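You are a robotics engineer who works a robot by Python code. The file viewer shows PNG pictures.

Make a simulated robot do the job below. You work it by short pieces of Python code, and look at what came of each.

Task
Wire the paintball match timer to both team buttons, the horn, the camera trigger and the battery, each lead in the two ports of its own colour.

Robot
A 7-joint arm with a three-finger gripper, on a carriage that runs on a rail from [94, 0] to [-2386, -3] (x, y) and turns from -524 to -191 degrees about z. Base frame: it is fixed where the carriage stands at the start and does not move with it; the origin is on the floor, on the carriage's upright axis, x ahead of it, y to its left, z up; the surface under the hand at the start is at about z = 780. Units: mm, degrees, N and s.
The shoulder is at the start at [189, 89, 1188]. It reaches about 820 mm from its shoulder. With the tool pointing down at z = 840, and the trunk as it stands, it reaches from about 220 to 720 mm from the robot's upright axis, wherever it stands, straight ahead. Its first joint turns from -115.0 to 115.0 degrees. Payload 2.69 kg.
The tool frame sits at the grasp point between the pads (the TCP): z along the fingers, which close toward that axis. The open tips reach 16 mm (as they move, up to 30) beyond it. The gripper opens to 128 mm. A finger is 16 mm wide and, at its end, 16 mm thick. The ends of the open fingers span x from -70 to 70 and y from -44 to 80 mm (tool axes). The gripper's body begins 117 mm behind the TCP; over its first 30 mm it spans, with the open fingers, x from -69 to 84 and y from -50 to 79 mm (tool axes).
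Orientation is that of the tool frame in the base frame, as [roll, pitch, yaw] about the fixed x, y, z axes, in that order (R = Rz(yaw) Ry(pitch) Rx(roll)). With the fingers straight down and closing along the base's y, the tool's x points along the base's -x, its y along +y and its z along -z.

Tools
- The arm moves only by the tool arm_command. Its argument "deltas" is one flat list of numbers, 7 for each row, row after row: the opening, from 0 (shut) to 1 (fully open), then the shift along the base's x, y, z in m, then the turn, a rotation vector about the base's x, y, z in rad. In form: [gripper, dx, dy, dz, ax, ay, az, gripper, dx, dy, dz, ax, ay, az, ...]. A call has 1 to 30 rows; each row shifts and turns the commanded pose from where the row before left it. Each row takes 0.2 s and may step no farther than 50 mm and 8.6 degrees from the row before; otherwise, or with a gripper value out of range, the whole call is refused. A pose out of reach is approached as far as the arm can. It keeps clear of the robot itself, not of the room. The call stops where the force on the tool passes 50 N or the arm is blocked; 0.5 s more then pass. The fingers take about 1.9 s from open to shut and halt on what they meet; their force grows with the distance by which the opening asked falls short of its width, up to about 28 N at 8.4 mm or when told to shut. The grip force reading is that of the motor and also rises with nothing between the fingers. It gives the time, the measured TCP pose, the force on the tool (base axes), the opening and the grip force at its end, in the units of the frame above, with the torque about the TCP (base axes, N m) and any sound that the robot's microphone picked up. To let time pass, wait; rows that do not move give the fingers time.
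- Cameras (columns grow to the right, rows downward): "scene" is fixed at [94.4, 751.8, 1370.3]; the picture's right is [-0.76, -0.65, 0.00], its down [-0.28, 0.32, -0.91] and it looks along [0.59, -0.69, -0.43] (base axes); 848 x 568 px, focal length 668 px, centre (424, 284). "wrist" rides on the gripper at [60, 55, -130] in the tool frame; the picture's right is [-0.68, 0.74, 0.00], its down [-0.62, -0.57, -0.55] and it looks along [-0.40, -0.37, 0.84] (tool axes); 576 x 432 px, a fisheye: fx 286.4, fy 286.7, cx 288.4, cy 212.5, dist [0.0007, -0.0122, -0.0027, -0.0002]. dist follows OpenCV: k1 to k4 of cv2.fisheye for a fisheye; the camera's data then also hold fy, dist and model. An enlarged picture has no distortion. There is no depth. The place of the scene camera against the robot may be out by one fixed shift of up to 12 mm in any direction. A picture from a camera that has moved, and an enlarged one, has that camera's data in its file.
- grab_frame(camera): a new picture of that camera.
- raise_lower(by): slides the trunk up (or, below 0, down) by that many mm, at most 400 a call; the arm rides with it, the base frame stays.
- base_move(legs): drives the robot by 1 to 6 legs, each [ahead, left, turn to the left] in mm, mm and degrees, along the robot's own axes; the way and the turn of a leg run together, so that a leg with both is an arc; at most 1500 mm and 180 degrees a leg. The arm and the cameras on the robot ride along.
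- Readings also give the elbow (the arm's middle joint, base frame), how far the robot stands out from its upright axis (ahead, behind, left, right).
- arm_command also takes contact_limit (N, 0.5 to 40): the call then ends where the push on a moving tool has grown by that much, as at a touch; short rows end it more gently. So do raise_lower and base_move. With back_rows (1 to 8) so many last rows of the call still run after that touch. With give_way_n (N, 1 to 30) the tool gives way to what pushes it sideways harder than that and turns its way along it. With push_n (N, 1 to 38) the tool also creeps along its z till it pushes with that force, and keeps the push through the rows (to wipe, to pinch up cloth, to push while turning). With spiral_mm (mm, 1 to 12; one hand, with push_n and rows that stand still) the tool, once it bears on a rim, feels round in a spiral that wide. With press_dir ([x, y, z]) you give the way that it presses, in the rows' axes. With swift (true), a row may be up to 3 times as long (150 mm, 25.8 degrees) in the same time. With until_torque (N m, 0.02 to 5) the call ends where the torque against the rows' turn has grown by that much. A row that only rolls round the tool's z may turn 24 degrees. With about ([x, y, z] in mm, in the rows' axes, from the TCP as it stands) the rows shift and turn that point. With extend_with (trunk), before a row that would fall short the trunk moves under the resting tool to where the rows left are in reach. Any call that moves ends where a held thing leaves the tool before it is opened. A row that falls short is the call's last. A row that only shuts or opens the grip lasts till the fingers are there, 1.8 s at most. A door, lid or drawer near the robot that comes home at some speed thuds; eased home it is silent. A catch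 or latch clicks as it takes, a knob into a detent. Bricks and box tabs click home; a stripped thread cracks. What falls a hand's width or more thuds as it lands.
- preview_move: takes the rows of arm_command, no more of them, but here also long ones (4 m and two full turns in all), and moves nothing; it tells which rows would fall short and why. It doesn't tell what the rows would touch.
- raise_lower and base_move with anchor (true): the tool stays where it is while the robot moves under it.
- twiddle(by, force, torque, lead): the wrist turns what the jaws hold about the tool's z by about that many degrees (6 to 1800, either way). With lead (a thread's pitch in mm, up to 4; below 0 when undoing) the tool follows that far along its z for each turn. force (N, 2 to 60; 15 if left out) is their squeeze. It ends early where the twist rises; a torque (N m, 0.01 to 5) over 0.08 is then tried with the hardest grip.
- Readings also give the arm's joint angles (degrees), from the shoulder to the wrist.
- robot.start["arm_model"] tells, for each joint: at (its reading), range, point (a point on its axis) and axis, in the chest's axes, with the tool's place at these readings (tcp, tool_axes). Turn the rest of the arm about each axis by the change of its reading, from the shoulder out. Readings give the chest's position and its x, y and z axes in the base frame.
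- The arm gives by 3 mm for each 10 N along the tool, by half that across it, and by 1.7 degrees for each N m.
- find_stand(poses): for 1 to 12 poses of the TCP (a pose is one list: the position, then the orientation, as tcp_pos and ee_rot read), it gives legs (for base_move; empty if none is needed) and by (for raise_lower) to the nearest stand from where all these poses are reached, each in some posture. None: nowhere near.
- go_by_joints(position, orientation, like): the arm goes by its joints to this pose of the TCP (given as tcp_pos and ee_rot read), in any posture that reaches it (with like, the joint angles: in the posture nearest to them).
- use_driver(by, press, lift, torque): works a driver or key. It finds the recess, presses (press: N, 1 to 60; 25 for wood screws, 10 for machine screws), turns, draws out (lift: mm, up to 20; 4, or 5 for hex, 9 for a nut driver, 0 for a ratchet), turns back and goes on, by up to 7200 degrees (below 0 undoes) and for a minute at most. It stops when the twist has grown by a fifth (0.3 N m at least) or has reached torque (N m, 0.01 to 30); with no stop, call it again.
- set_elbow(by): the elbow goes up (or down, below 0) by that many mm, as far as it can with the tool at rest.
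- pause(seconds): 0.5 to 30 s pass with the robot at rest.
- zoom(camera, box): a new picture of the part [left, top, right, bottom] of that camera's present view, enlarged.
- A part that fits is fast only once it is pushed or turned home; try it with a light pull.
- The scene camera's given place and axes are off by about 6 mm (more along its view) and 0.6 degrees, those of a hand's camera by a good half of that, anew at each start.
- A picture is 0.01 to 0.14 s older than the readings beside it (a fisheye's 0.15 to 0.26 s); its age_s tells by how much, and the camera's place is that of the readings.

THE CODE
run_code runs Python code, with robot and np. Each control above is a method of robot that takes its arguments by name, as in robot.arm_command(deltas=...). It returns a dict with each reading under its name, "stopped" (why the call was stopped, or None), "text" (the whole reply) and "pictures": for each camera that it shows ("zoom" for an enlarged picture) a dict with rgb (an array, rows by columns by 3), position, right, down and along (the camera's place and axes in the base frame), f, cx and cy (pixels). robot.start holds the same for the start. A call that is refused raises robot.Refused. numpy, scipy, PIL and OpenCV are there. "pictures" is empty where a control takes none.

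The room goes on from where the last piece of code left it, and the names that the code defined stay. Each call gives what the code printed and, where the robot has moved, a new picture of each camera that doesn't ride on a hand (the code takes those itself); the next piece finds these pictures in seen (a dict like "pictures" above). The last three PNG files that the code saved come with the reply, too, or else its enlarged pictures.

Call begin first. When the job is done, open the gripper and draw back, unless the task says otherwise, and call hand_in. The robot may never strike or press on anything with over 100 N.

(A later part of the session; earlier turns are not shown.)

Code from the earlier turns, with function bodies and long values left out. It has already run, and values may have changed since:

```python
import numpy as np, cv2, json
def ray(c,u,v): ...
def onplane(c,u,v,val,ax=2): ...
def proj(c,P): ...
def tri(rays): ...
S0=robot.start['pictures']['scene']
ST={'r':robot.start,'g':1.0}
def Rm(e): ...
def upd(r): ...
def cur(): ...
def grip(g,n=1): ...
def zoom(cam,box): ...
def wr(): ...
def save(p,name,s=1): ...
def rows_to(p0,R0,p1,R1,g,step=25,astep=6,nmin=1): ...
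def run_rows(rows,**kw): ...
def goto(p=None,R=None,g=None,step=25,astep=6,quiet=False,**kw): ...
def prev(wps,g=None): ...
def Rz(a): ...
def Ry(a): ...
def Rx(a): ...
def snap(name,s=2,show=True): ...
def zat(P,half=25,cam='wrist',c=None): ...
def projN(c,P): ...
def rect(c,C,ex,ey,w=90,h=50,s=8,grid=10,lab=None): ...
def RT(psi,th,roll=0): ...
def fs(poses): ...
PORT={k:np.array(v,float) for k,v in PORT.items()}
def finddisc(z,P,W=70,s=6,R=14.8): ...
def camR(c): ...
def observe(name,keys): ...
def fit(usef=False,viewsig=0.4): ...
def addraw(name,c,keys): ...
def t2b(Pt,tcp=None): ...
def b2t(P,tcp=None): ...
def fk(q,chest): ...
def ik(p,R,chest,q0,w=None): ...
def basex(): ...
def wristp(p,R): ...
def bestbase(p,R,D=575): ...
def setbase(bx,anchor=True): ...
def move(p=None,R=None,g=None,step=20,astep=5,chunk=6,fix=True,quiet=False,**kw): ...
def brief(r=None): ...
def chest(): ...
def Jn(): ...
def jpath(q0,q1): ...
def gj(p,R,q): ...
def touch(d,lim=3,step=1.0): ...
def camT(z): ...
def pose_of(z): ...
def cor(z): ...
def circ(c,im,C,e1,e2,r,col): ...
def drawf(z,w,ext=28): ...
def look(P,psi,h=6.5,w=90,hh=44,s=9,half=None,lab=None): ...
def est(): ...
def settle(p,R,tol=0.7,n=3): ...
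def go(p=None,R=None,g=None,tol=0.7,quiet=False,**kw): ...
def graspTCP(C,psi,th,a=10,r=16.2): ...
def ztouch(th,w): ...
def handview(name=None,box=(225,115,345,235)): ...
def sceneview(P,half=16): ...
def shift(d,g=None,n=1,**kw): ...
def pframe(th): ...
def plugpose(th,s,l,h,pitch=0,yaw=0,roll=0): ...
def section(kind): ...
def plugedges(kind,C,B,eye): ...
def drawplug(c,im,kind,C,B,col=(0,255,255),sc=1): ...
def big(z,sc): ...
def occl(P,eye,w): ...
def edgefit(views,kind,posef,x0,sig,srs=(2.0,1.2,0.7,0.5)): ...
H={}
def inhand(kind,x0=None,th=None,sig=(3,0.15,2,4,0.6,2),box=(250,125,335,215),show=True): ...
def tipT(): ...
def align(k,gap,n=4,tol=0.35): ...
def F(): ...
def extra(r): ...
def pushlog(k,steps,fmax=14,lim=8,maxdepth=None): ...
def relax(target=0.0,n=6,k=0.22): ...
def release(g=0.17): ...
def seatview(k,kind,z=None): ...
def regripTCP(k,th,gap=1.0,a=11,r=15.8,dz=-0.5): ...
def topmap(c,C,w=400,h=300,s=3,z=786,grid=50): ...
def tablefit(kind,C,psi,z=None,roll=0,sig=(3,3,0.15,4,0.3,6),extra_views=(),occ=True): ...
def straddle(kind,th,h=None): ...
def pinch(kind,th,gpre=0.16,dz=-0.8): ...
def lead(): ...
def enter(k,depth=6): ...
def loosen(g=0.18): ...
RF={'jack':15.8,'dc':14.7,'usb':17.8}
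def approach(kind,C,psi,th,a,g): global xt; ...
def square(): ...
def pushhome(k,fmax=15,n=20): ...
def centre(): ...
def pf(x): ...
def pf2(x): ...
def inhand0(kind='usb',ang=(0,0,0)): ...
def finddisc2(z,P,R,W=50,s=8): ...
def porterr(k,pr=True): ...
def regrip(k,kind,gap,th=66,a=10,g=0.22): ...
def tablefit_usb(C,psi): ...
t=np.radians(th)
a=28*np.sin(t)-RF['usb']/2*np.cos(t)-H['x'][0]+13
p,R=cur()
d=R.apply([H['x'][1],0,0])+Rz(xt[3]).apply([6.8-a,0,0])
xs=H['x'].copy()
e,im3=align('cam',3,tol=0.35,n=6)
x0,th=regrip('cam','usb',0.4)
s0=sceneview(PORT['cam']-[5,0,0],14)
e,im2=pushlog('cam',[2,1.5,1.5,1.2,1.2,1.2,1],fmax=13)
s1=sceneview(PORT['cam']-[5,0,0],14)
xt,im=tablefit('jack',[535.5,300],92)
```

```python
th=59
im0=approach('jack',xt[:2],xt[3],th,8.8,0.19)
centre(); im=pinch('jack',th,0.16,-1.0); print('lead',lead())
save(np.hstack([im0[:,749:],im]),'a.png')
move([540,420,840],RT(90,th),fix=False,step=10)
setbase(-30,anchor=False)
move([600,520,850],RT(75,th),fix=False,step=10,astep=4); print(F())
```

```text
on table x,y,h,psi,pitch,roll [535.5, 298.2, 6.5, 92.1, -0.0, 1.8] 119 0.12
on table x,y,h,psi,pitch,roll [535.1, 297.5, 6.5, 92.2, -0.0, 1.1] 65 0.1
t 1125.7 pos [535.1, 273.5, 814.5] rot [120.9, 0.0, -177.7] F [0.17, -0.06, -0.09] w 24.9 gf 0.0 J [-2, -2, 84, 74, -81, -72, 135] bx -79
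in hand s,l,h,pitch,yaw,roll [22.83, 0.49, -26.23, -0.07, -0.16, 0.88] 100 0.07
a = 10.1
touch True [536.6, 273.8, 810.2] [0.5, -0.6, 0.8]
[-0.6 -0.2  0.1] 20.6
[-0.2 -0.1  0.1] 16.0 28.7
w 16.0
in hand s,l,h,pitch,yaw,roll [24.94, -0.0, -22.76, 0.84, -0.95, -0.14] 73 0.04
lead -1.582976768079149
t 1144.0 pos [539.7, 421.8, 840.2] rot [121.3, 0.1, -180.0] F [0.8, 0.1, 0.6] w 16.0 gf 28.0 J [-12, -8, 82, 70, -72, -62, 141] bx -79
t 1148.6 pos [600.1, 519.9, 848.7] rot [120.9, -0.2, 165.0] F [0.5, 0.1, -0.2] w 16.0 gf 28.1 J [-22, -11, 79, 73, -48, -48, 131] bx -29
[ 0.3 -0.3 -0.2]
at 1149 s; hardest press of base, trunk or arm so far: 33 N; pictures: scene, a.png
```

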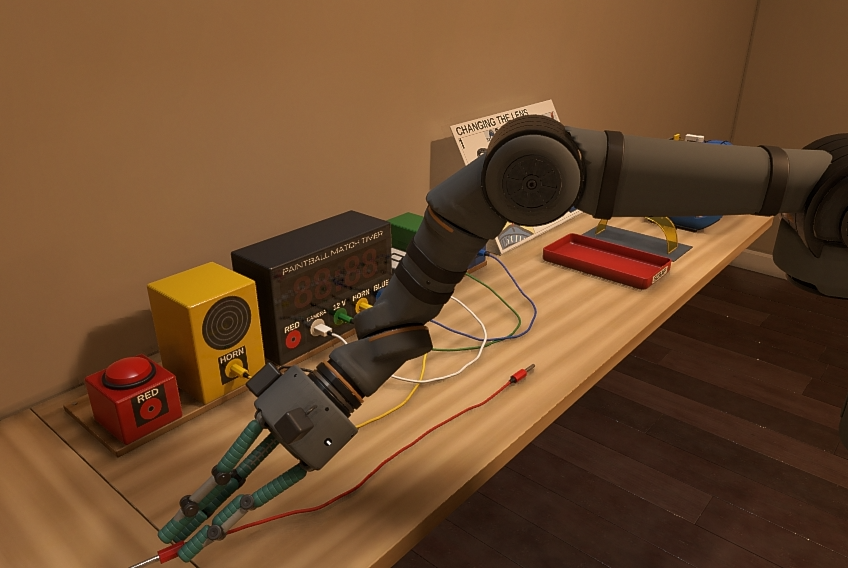

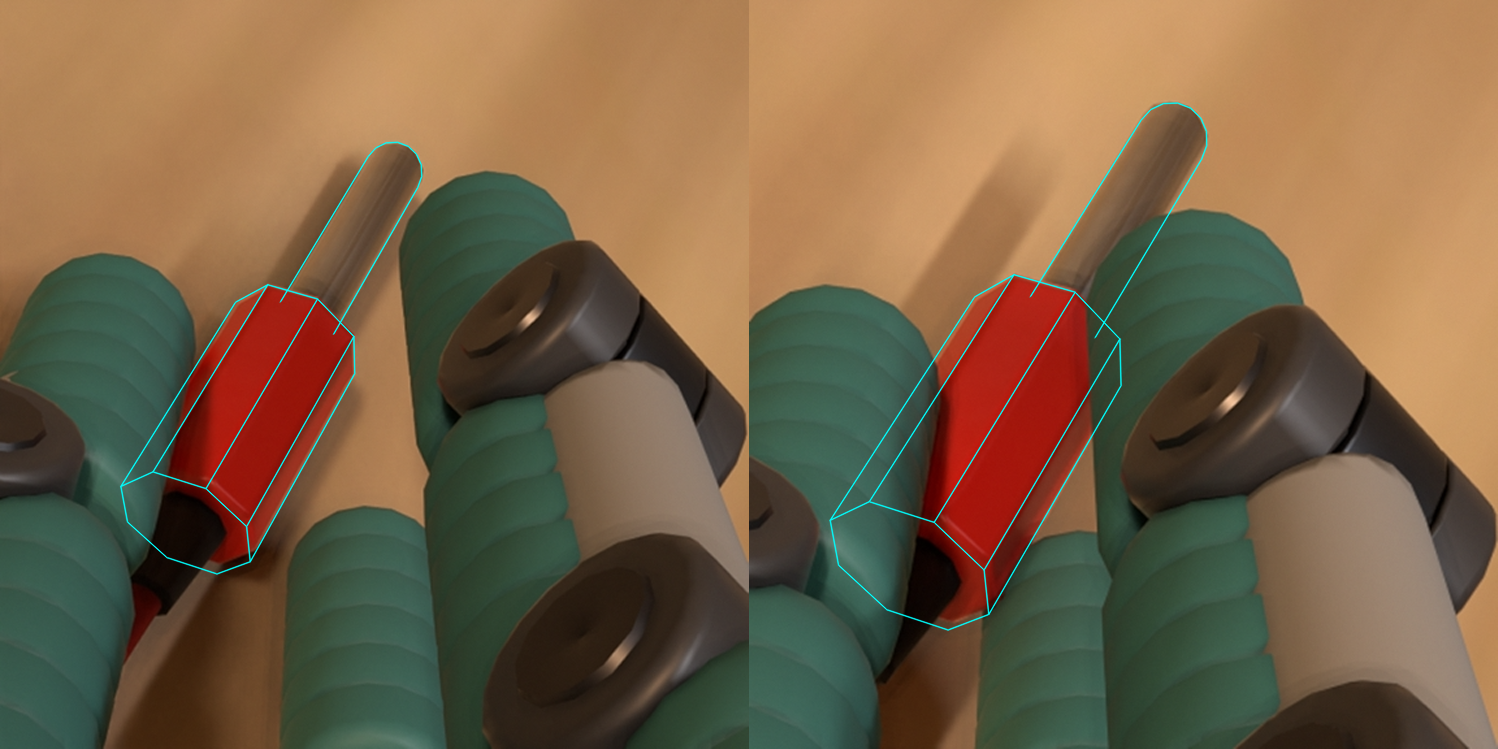

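```python
move([610,500,860],RT(45,th),fix=False,step=10,astep=4)
setbase(70,anchor=False)
move([735,450,860],RT(5,th),fix=False,step=10,astep=4)
go([755,436,853],RT(0,th),step=10,astep=4)
im2=inhand('jack'); square(); e,im3=align('red',4,tol=0.5)
save(np.hstack([im2,im3]),'a.png'); save(sceneview(PORT['red']-[5,0,0],22),'b.png')
```

```text
t 1154.3 pos [610.0, 500.7, 860.1] rot [121.0, 0.0, 135.3] F [0.0, 0.6, 0.2] w 16.0 gf 27.5 J [-33, -8, 71, 96, 9, -54, 105] bx -29
t 1161.2 pos [736.0, 449.5, 859.7] rot [121.3, 0.1, 95.0] F [0.5, -0.7, -0.7] w 16.0 gf 28.3 J [-51, 2, 75, 83, 71, -52, 81] bx 71
t 1166.7 pos [753.5, 436.3, 852.6] rot [121.0, 0.0, 90.2] F [0.03, 0.03, -0.18] w 16.0 gf 27.7 J [-51, 4, 78, 75, 79, -51, 75] bx 71
in hand s,l,h,pitch,yaw,roll [25.27, -0.01, -22.72, 0.55, -0.9, -0.01] 74 0.08
red disc [842.1 437.  829.3] vis 0.77 inl 0.98 err [19.09, 0.06, -0.34] pitch 0.5 yaw -0.2 roll 0.1
red disc [842.6 436.6 830.1] vis 0.64 inl 1.00 err [4.84, -0.31, -0.77] pitch 0.6 yaw -0.2 roll 0.1
red disc [842.4 436.6 829.9] vis 0.66 inl 1.00 err [4.31, 0.35, 0.24] pitch 0.6 yaw -0.2 roll 0.1
at 1174 s; hardest press of base, trunk or arm so far: 33 N; pictures: scene, a.png, b.png
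```

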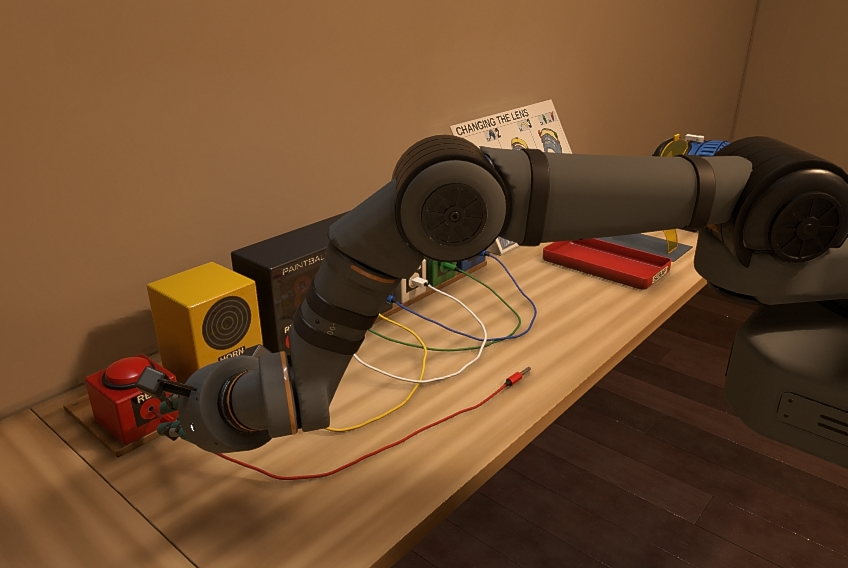

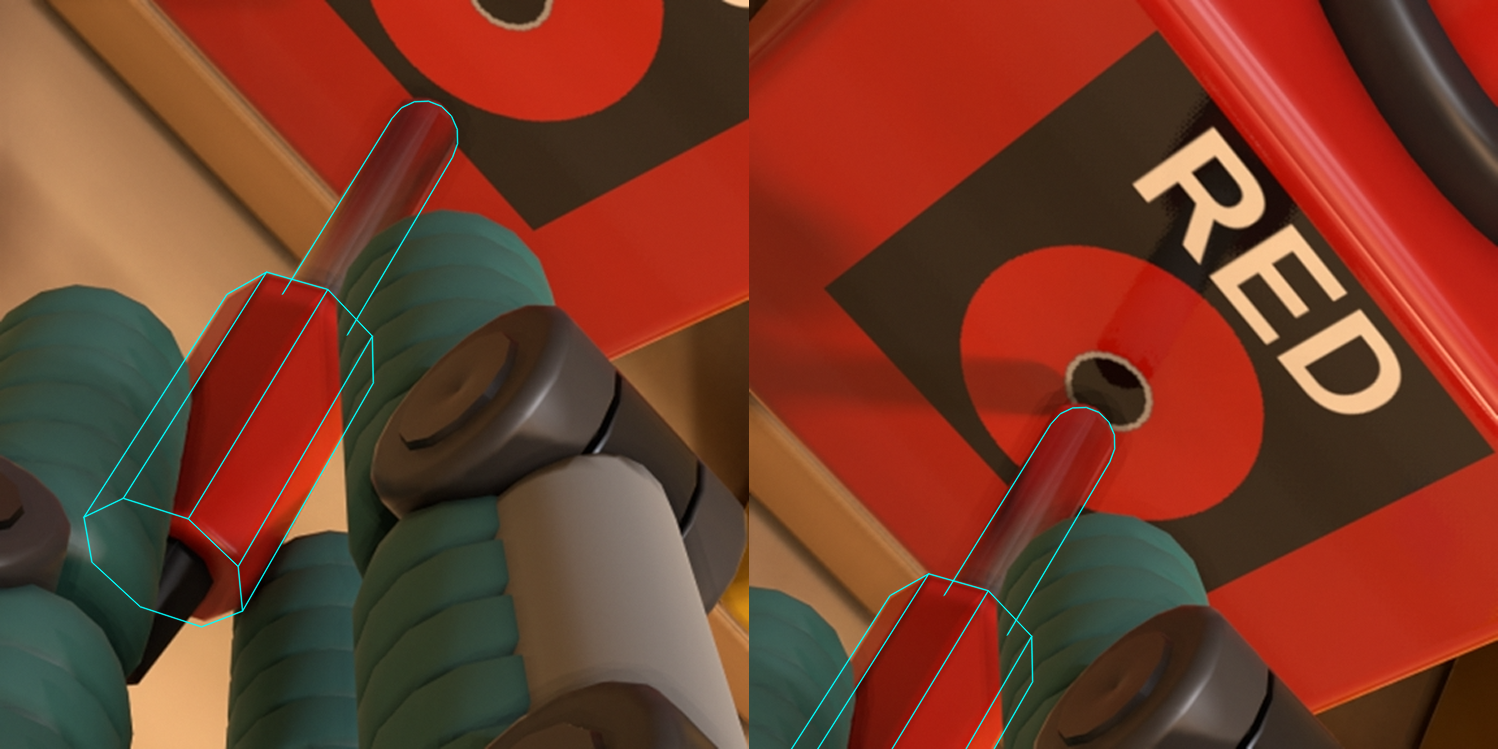

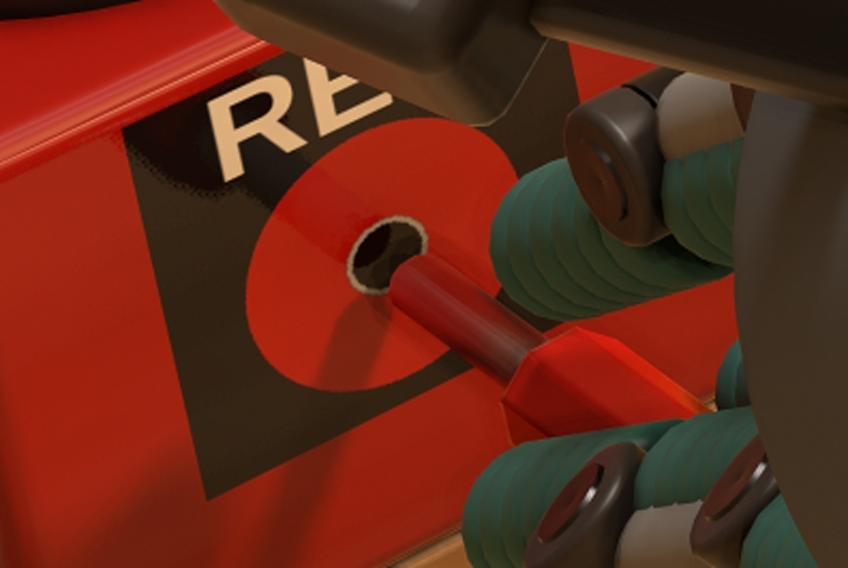

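```python
e,im,f=enter('red',7); sn=False
if -e[0]>3.5 and abs(f[0])<3.5: e,im,sn=pushhome('red',14)
if sn:
    print(relax(-1)); release()
    save(seatview('red','jack'),'c.png')
    move([735,430,905],RT(0,58),fix=False)
    setbase(-20,anchor=False)
    move([660,200,905],RT(-20,58),fix=False)
    setbase(-110,anchor=False)
    move([560,60,890],RT(-60,58),fix=False)
    move([545,5,870],RT(-90,58),g=0.6,fix=False); F()
    c=snap('r3',show=False); z=zat([545,0,786],120,c=cor(c))
    save(rect(cor(z),[545,0,786],[0,-1,0],[-1,0,0],200,140,6,20),'b.png')
else: save(im,'a.png')
```

```text
enter: depth 7.8 dyz [0.4 0.3] F [-0.1  0.1 -0.2] []
depth 11.8 dyz [0.4 0.7] F [-3.6 -1.4  0.1] []
depth 17.6 dyz [0.2 0.8] F [-3.8 -1.6  0.3] []
depth 19.5 dyz [-0.3  1. ] F [-11.3  -3.2   1.6] []
depth 23.4 dyz [-0.7  0.7] F [-12.2  -2.6   1.9] []
depth 29.6 dyz [-0.4  1.4] F [-11.1  -2.1   1.4] ['heard: snap']
depth 29.5 dyz [-0.5  0.9] F [-11.2  -2.1   0.8] []
depth 30.0 dyz [-0.5  0.6] F [-14.2  -2.6   2.2] []
[-1.5  2.8 -0.7]
opened 21.6 [0.05, 0.49, -0.15]
[-0.  -0.2 -0.1]
red disc inl 0.76 gap,pitch,yaw,roll [0.49, -0.43, 0.02, -4.68] 108 0.1
t 1214.5 pos [736.0, 429.8, 905.2] rot [122.0, -0.2, 90.2] F [0.8, -0.4, 0.7] w 27.3 gf 0.0 J [-52, 4, 66, 88, 79, -51, 76] bx 70
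t 1219.2 pos [660.8, 199.4, 904.7] rot [121.6, 0.1, 70.2] F [-0.4, 0.1, -0.1] w 27.3 gf 0.1 J [-44, 13, 60, 113, 72, -63, 100] bx -18
t 1223.7 pos [558.3, 58.8, 889.7] rot [122.3, -0.3, 30.4] F [0.1, 1.1, -0.7] w 27.3 gf 0.0 J [-42, 19, 68, 88, 116, -68, 81] bx -112
t 1226.1 pos [547.1, 5.7, 870.5] rot [121.8, 0.0, -0.4] F [-0.2, 0.6, 0.8] w 76.1 gf 0.0 J [-32, 13, 90, 38, 158, -102, 73] bx -112
at 1227 s; hardest press of base, trunk or arm so far: 33 N; pictures: scene, c.png, b.png
```

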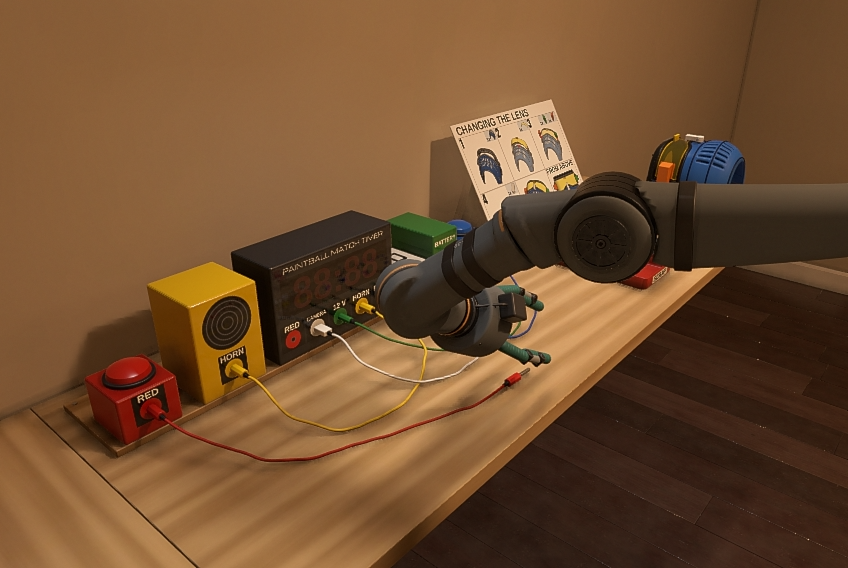

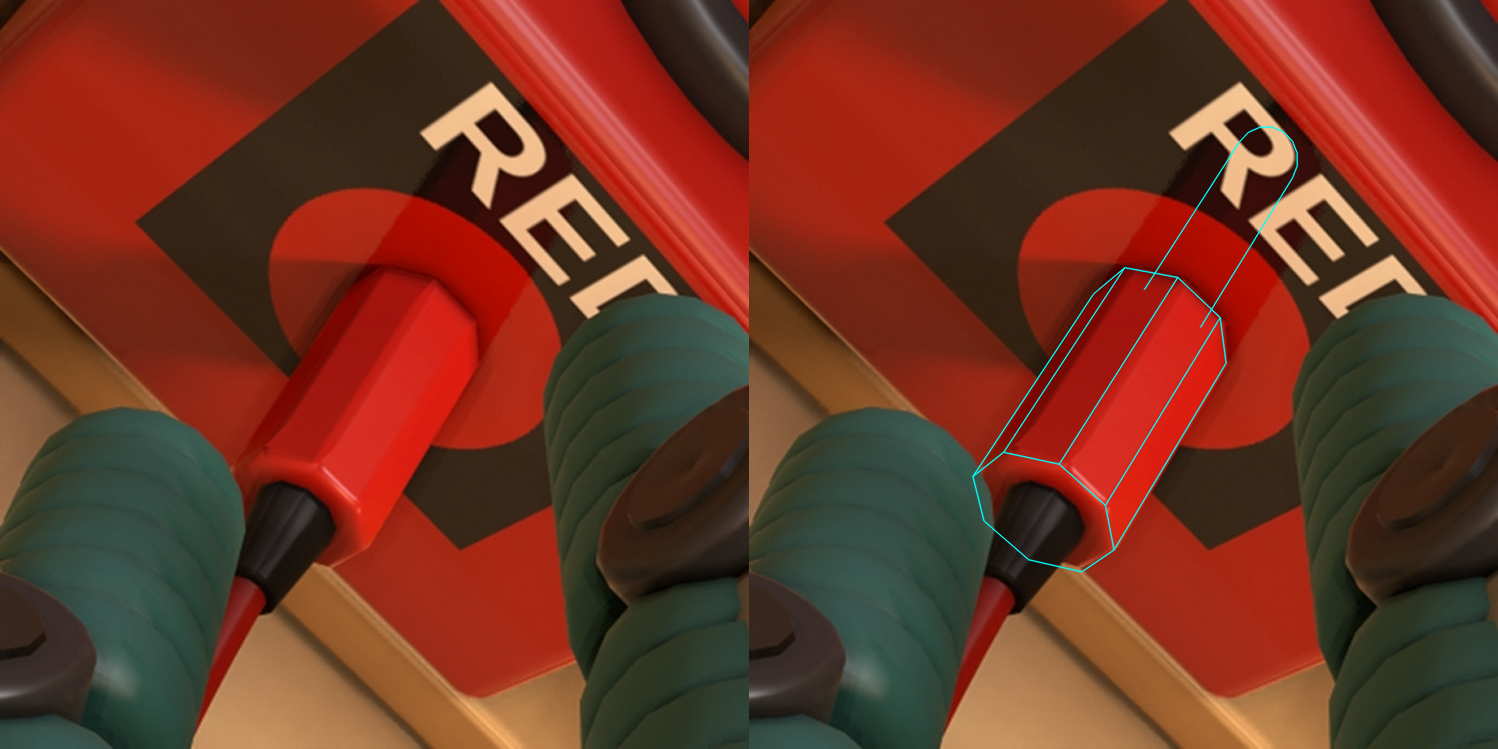

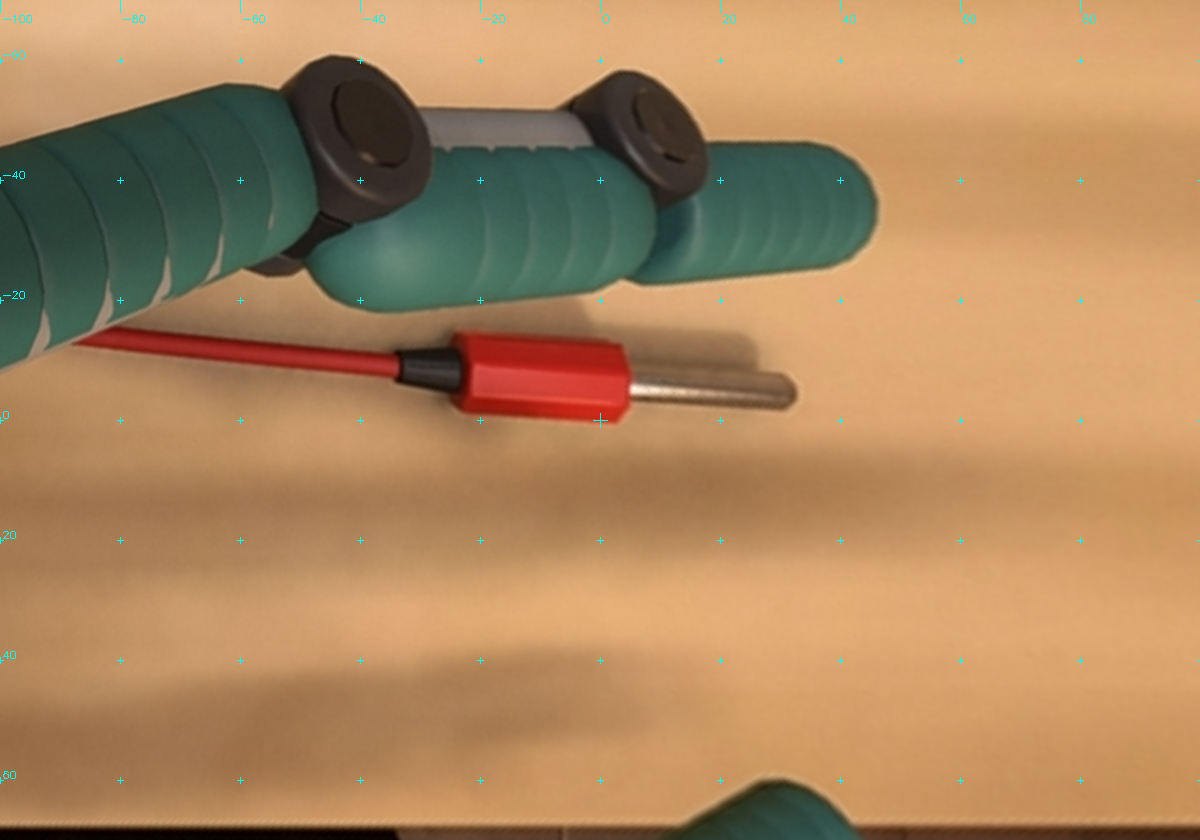

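```python
grip(0.3,2); shift([0,0,15],n=2)
setbase(-30,anchor=False)
move([552,15,868],RT(-93,58),g=0.6,fix=False); F()
th=58
save(approach('jack',[552,10],-93,th,8.3,0.19),'a.png')
```

```text
t 1231.6 pos [554.1, 14.7, 867.7] rot [121.8, 0.0, -3.0] F [0.8, 0.4, -0.3] w 76.4 gf 0.1 J [-42, 23, 78, 69, 152, -89, 84] bx -30
on table x,y,h,psi,pitch,roll [552.4, 9.7, 3.1, -93.8, 0.0, 0.1] 124 0.09
on table x,y,h,psi,pitch,roll [553.1, 11.5, 6.5, -93.9, 0.0, 42.8] 64 0.04
t 1238.9 pos [555.6, 35.4, 813.9] rot [122.1, -0.2, -3.6] F [0.23, -0.17, 0.3] w 24.0 gf 0.0 J [-40, 17, 90, 54, 156, -93, 85] bx -30
in hand s,l,h,pitch,yaw,roll [23.68, -0.05, -26.36, -0.04, -0.47, 2.14] 100 0.06
a = 8.9
at 1239 s; hardest press of base, trunk or arm so far: 33 N; pictures: scene, a.png
```

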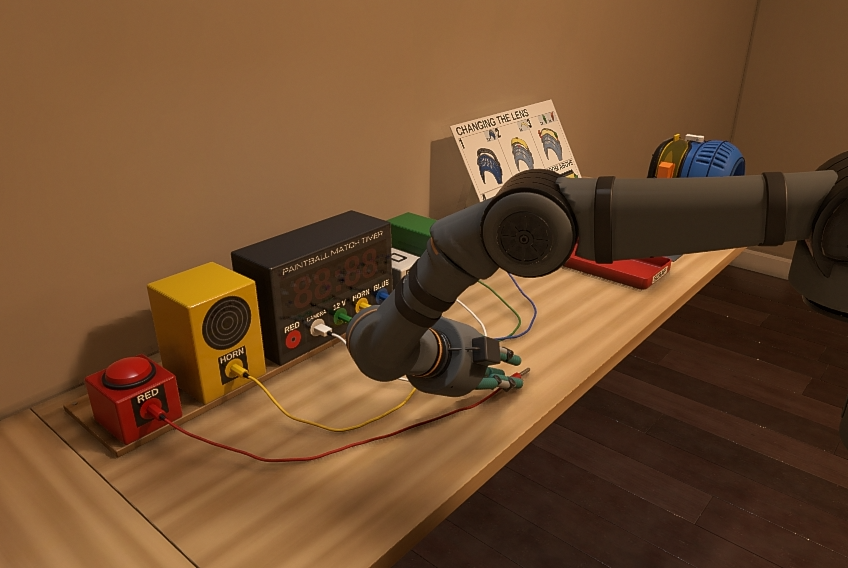

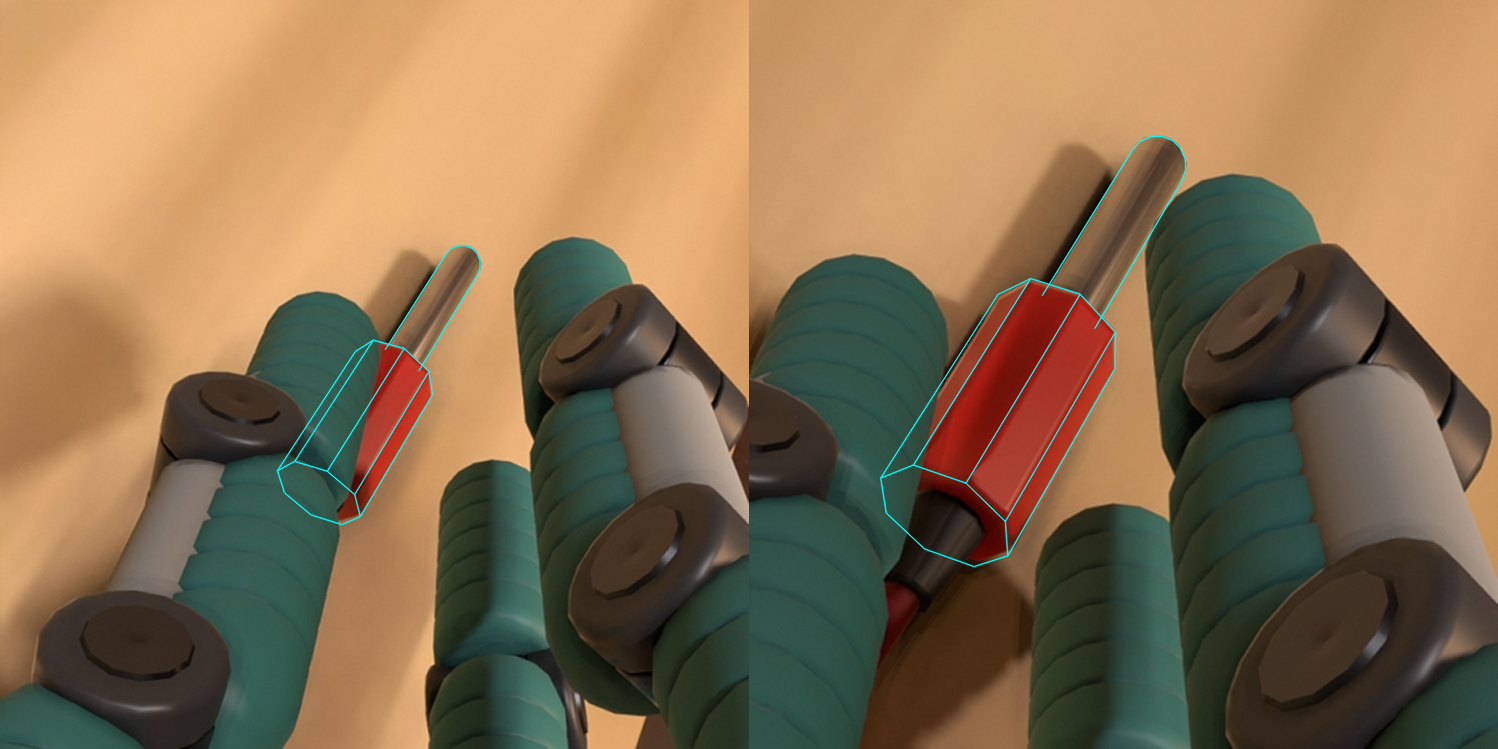

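```python
centre(); im=pinch('jack',th,0.16,-1.0); print('lead',lead())
move([600,60,870],RT(-75,th),fix=False,step=10,astep=4)
move([700,130,885],RT(-40,th),fix=False,step=10,astep=4)
move([748,190,878],RT(0,th),fix=False,step=10,astep=4)
go([755,196,854],RT(0,th),step=10,astep=4)
im2=inhand('jack'); square(); e,im3=align('Tr',4,tol=0.5)
save(np.hstack([im2,im3]),'a.png'); save(sceneview(PORT['Tr']-[5,0,0],22),'b.png')
```

```text
touch True [555.8, 35.3, 811.5] [0.3, 0.7, 0.0]
[0.2 0.5 0. ] 20.1
[ 0.4 -0.1 -0.1] 15.6 27.7
w 15.6
in hand s,l,h,pitch,yaw,roll [24.53, -0.01, -21.79, -0.94, -0.02, 1.4] 64 0.09
lead -1.1693679070479348
t 1253.0 pos [599.1, 61.0, 869.7] rot [121.9, 0.3, 14.8] F [-0.3, -0.4, -0.2] w 15.6 gf 27.0 J [-44, 19, 76, 74, 138, -80, 80] bx -30
t 1256.9 pos [700.6, 127.3, 885.2] rot [121.5, -0.1, 49.9] F [0.1, -0.3, 0.3] w 15.6 gf 28.2 J [-41, 15, 70, 86, 99, -60, 78] bx -30
t 1260.1 pos [748.3, 191.5, 879.7] rot [122.4, -0.1, 90.1] F [-1.1, -0.9, 0.3] w 15.6 gf 27.9 J [-29, 10, 66, 101, 36, -53, 98] bx -30
t 1265.6 pos [755.5, 195.1, 853.7] rot [122.1, -0.3, 90.0] F [0.13, -0.19, 0.0] w 15.6 gf 27.9 J [-28, 9, 72, 96, 37, -54, 99] bx -30
in hand s,l,h,pitch,yaw,roll [24.97, -0.02, -22.82, 0.55, -0.89, -0.06] 73 0.08
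Tr disc [842.7 197.  829.9] vis 0.77 inl 1.00 err [19.96, 1.19, -1.01] pitch 0.1 yaw -0.1 roll 0.1
Tr disc [842.6 196.9 830. ] vis 0.66 inl 1.00 err [3.69, 0.0, -0.12] pitch 0.1 yaw -0.1 roll 0.1
at 1272 s; hardest press of base, trunk or arm so far: 33 N; pictures: scene, a.png, b.png
```

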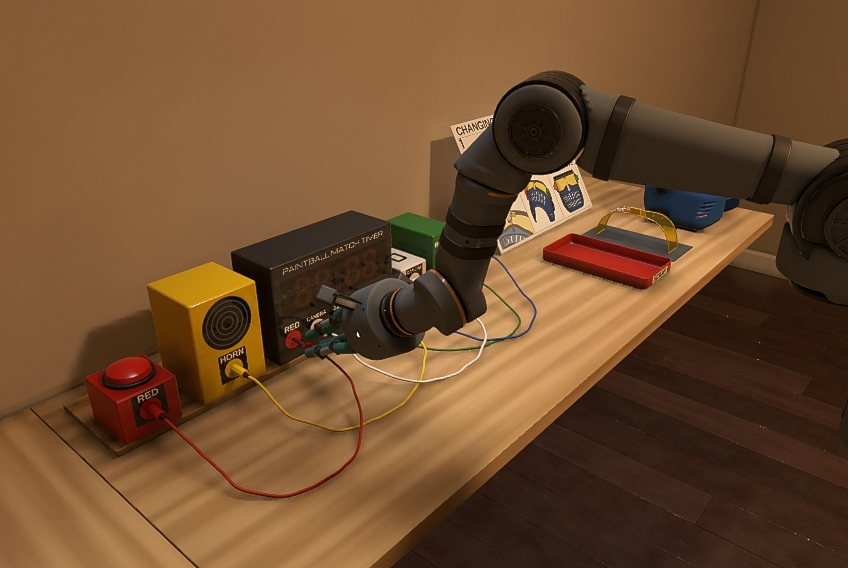

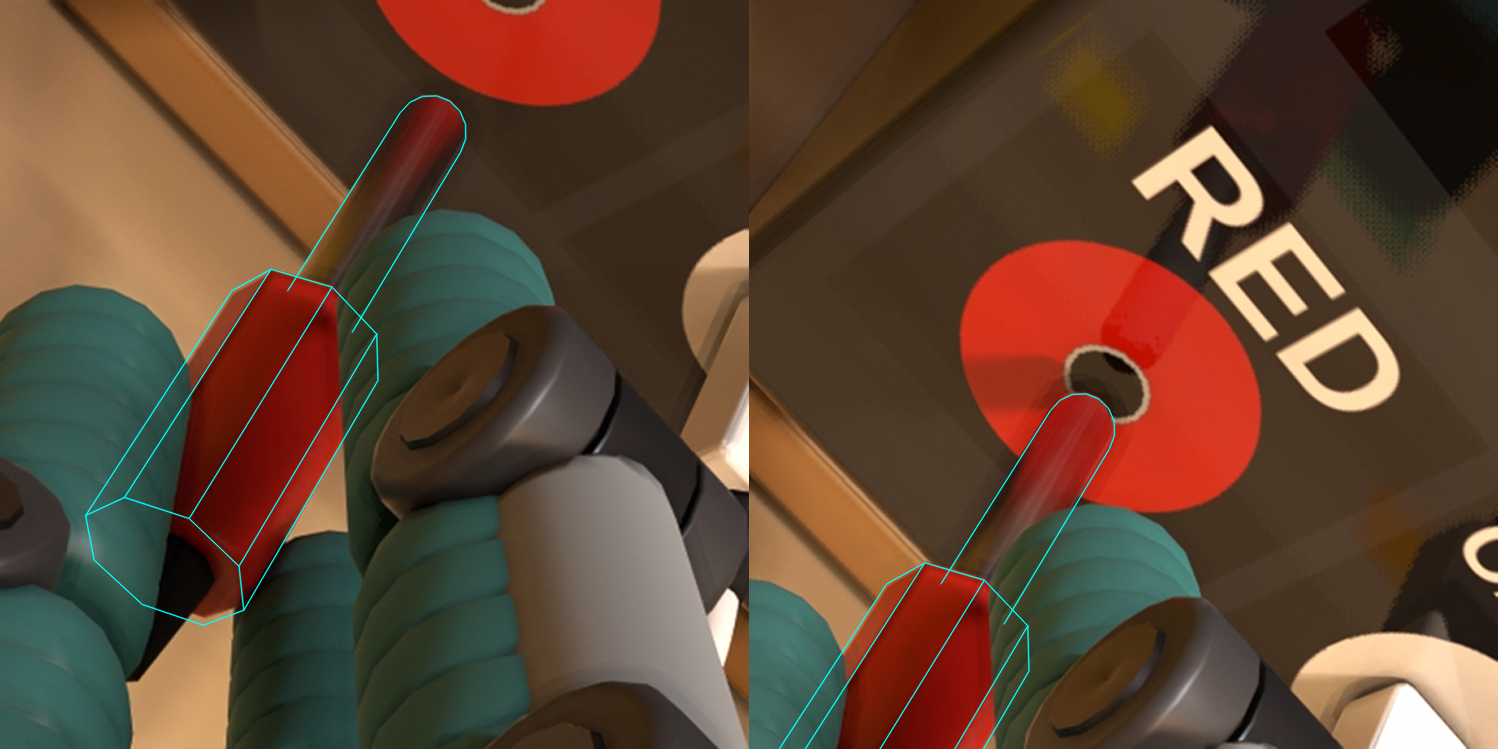

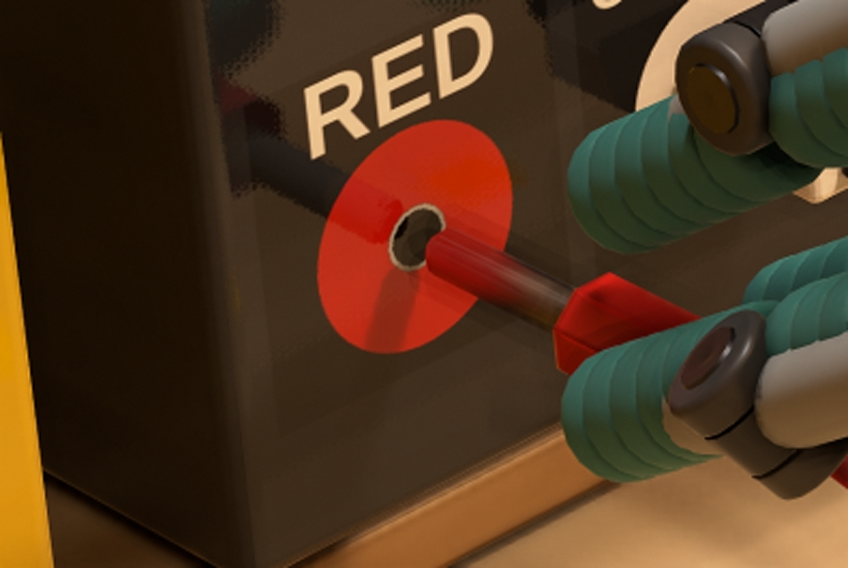

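```python
e,im,f=enter('Tr',7); sn=False
if -e[0]>3.5 and abs(f[0])<3.5: e,im,sn=pushhome('Tr',14.5)
if sn:
    print(relax(-1)); release()
    save(seatview('Tr','jack'),'c.png')
    move([720,196,930],RT(0,55),fix=False)
else: save(im,'a.png')
```

```text
enter: depth 5.3 dyz [-0.2 -0.7] F [-0.5 -0.7 -0.9] []
depth 11.2 dyz [0.  0.2] F [-3.2 -0.3  1. ] []
depth 17.0 dyz [-0.1  0.2] F [-2.9 -0.5  0.3] []
depth 19.3 dyz [-0.1  1.2] F [-8.9 -1.3  1.4] []
depth 25.0 dyz [-0.   1.5] F [-9.2 -1.2  0.7] []
depth 29.5 dyz [-0.1  1. ] F [-9.1 -1.1  0.2] ['heard: snap']
depth 29.6 dyz [-0.1  1. ] F [-9.2 -1.5  0.1] []
depth 29.8 dyz [-0.1  1. ] F [-11.4  -1.5   0.7] []
depth 29.8 dyz [-0.1  1. ] F [-13.3  -0.8   2.3] []
depth 29.9 dyz [-0.2  1.2] F [-16.3  -1.2   1.4] []
[-2.8 -0.  -1.2]
opened 21.6 [-0.58, 0.54, -0.22]
[-0.2  0.2  0. ]
Tr disc inl 0.68 gap,pitch,yaw,roll [0.06, -2.61, -0.89, 2.18] 110 0.1
t 1316.0 pos [719.7, 193.7, 929.6] rot [125.1, 0.0, 90.0] F [-0.1, 0.0, -0.9] w 27.7 gf 0.2 J [-30, 10, 54, 112, 37, -49, 96] bx -29
at 1316 s; hardest press of base, trunk or arm so far: 33 N; pictures: scene, c.png
```

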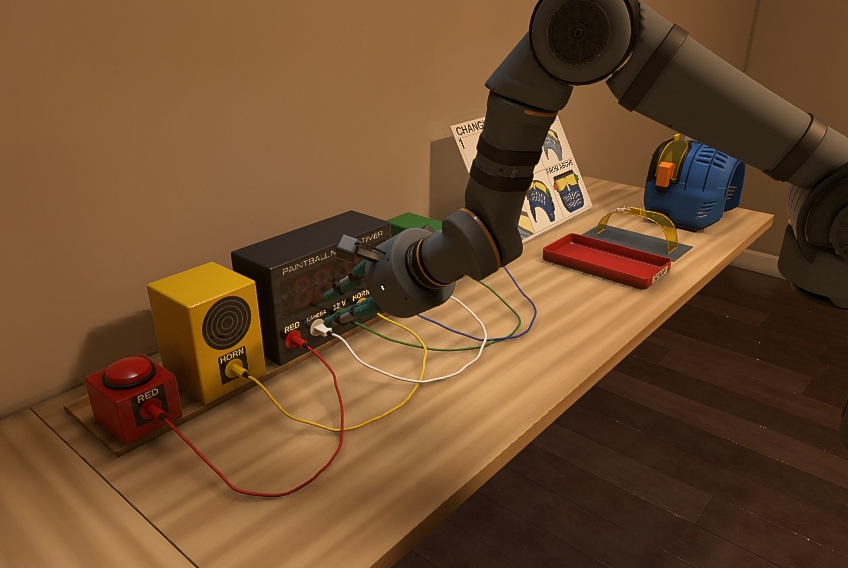

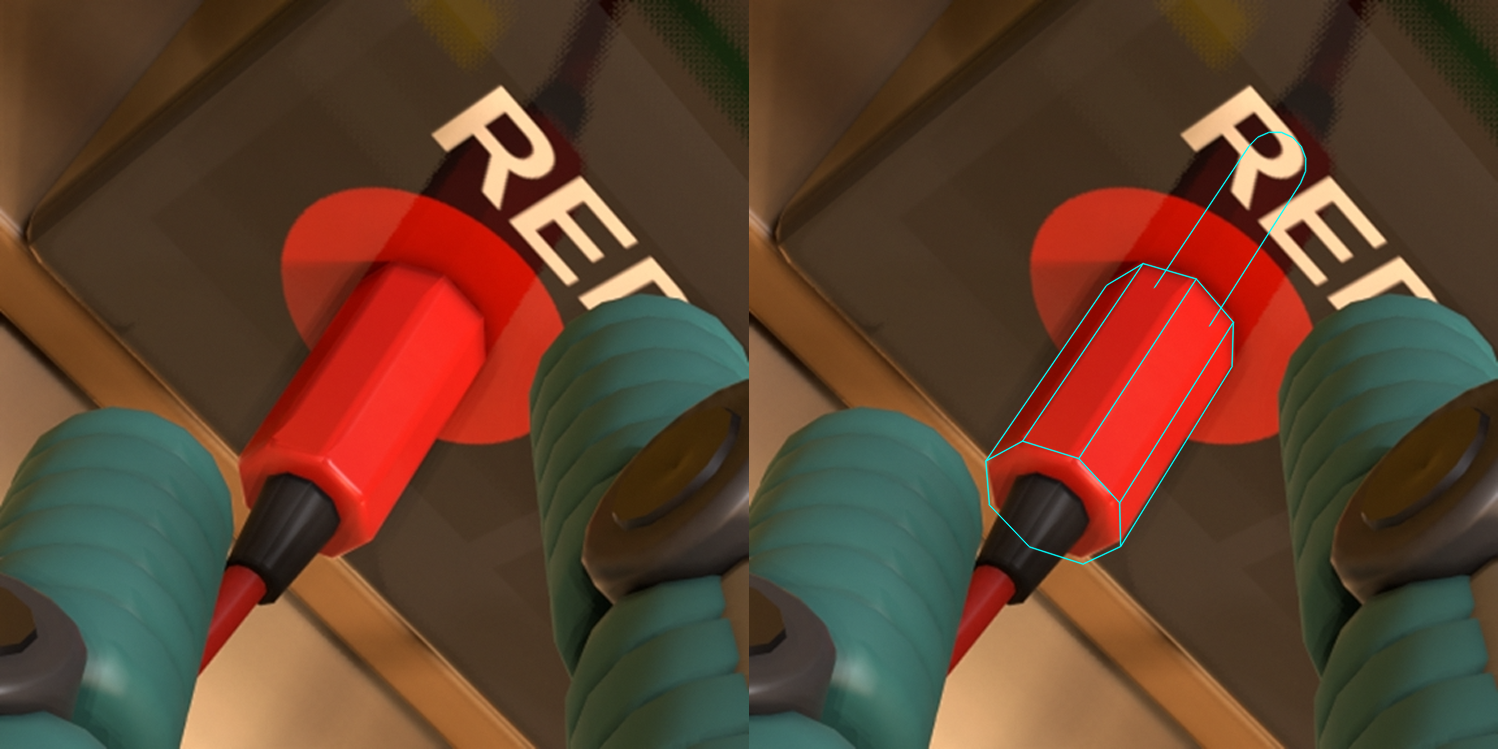

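```python
upd(robot.raise_lower(by=150)); setbase(-250,anchor=False); grip(1.0,2); upd(robot.pause(seconds=8)); brief(); print(ST['r']['text'])
tiles=[]
px={'red':(153,411),'horn':(237,369),'Tr':(296,340),'Tw':(320,328),'Tg':(343,317),'Ty':(365,307),'Tb':(385,297),'cam':(418,282),'bat':(448,266),'blue':(478,252)}
for k,(u,v) in px.items():
    z=zoom('scene',[u-30,v-20,u+30,v+20]); im=cv2.resize(z['rgb'][:,140:708],(330,330),interpolation=cv2.INTER_AREA); im=np.clip(im*1.4,0,255).astype(np.uint8); tiles.append(im)
save(np.vstack([np.hstack(tiles[:5]),np.hstack(tiles[5:])]),'a.png')
s=robot.grab_frame(camera='scene')['pictures']['scene']
d=np.abs(s['rgb'].astype(int)-S0['rgb']).max(2); save(np.clip(d*3,0,255).astype(np.uint8),'b.png')
```

```text
t 1330.3 pos [496.4, 197.6, 1080.2] rot [125.0, 0.0, 90.2] F [-0.11, 0.02, 0.05] w 127.5 gf 0.1 J [-31, 11, 54, 112, 37, -48, 96] bx -250
time_s: 1330.3
tcp_pos: [496.4, 197.6, 1080.2]
ee_rot: [125.0, 0.0, 90.2]
ft_force: [0.3, -0.4, -0.6]
mean force: [-0.11, 0.02, 0.05]
ft_torque: [-0.01, 0.0, -0.02]
gripper_width: 127.5
grip_force: 0.1
joint angles: [-30.7, 11.1, 53.7, 112.0, 37.1, -48.5, 95.5]
elbow: [182.5, 166.7, 1457.8]
trunk travel left (down, up): [-933.0, 57.0]
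robot x, y, heading: [-248.5, -0.9, 0.4]
stands out: [807.0, 2346.0, 279.0, 219.0]
chest position: [-249.5, 0.4, 1314.5]
chest axes: [[1.0, 0.0026, 0.0], [-0.0026, 1.0, 0.0], [0.0, 0.0, 1.0]]
hardest press of base, trunk or arm so far: 33 N
stops so far: 1
at 1330 s; hardest press of base, trunk or arm so far: 33 N; pictures: scene, a.png, b.png
```

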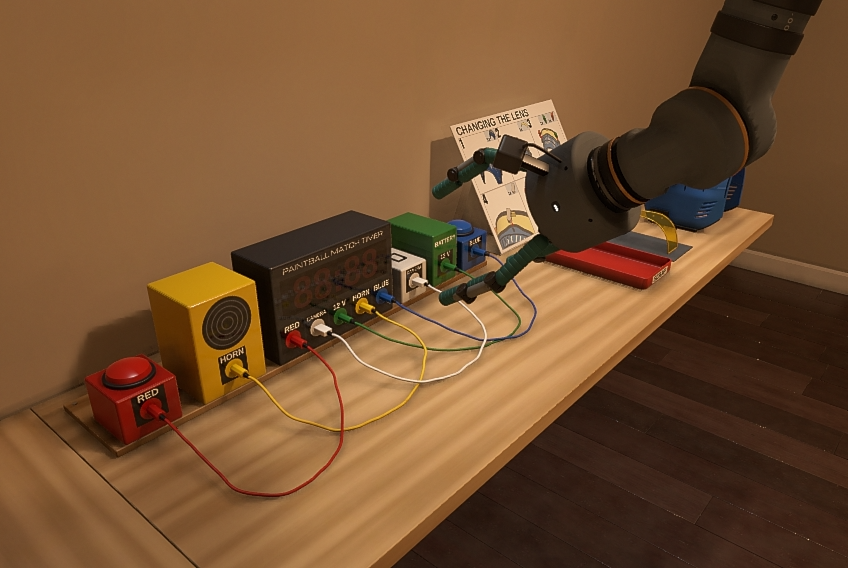

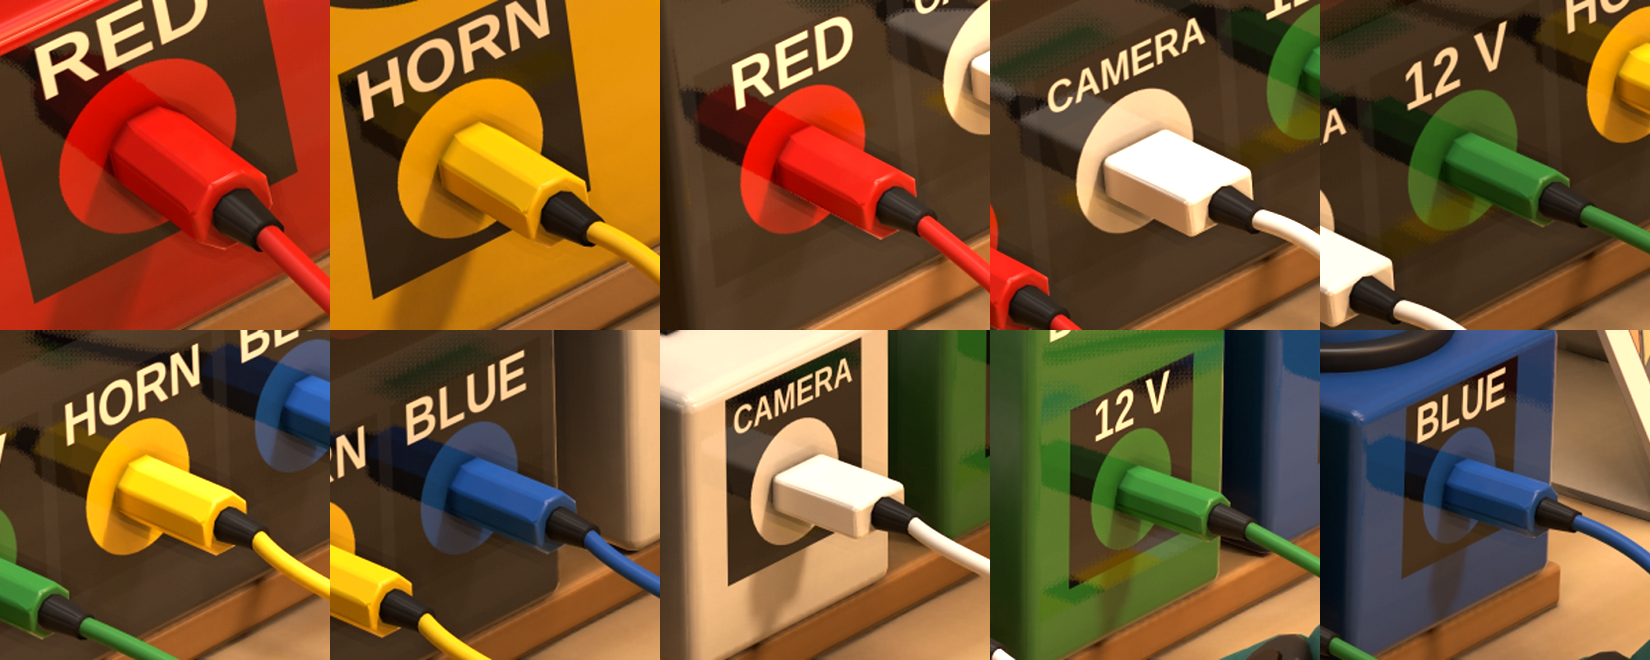

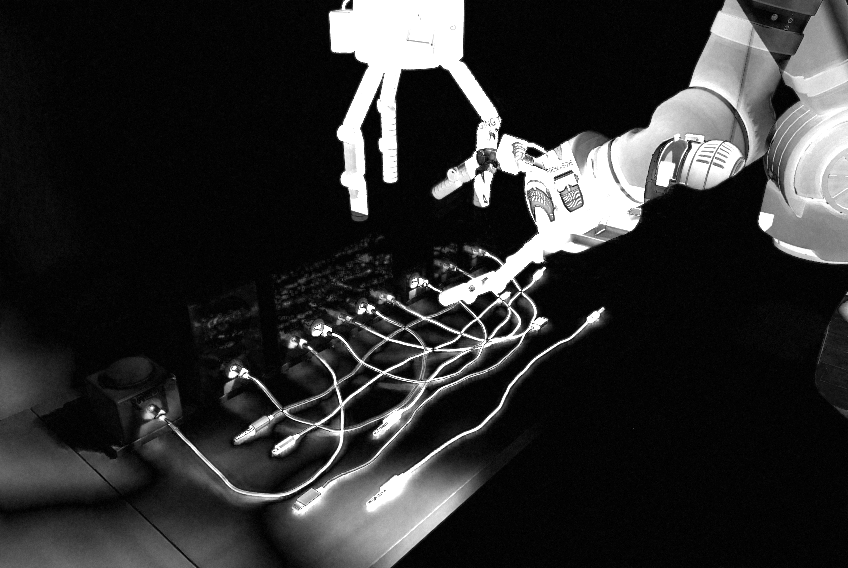

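Request:
hand_in()

```text
Handed in.
```

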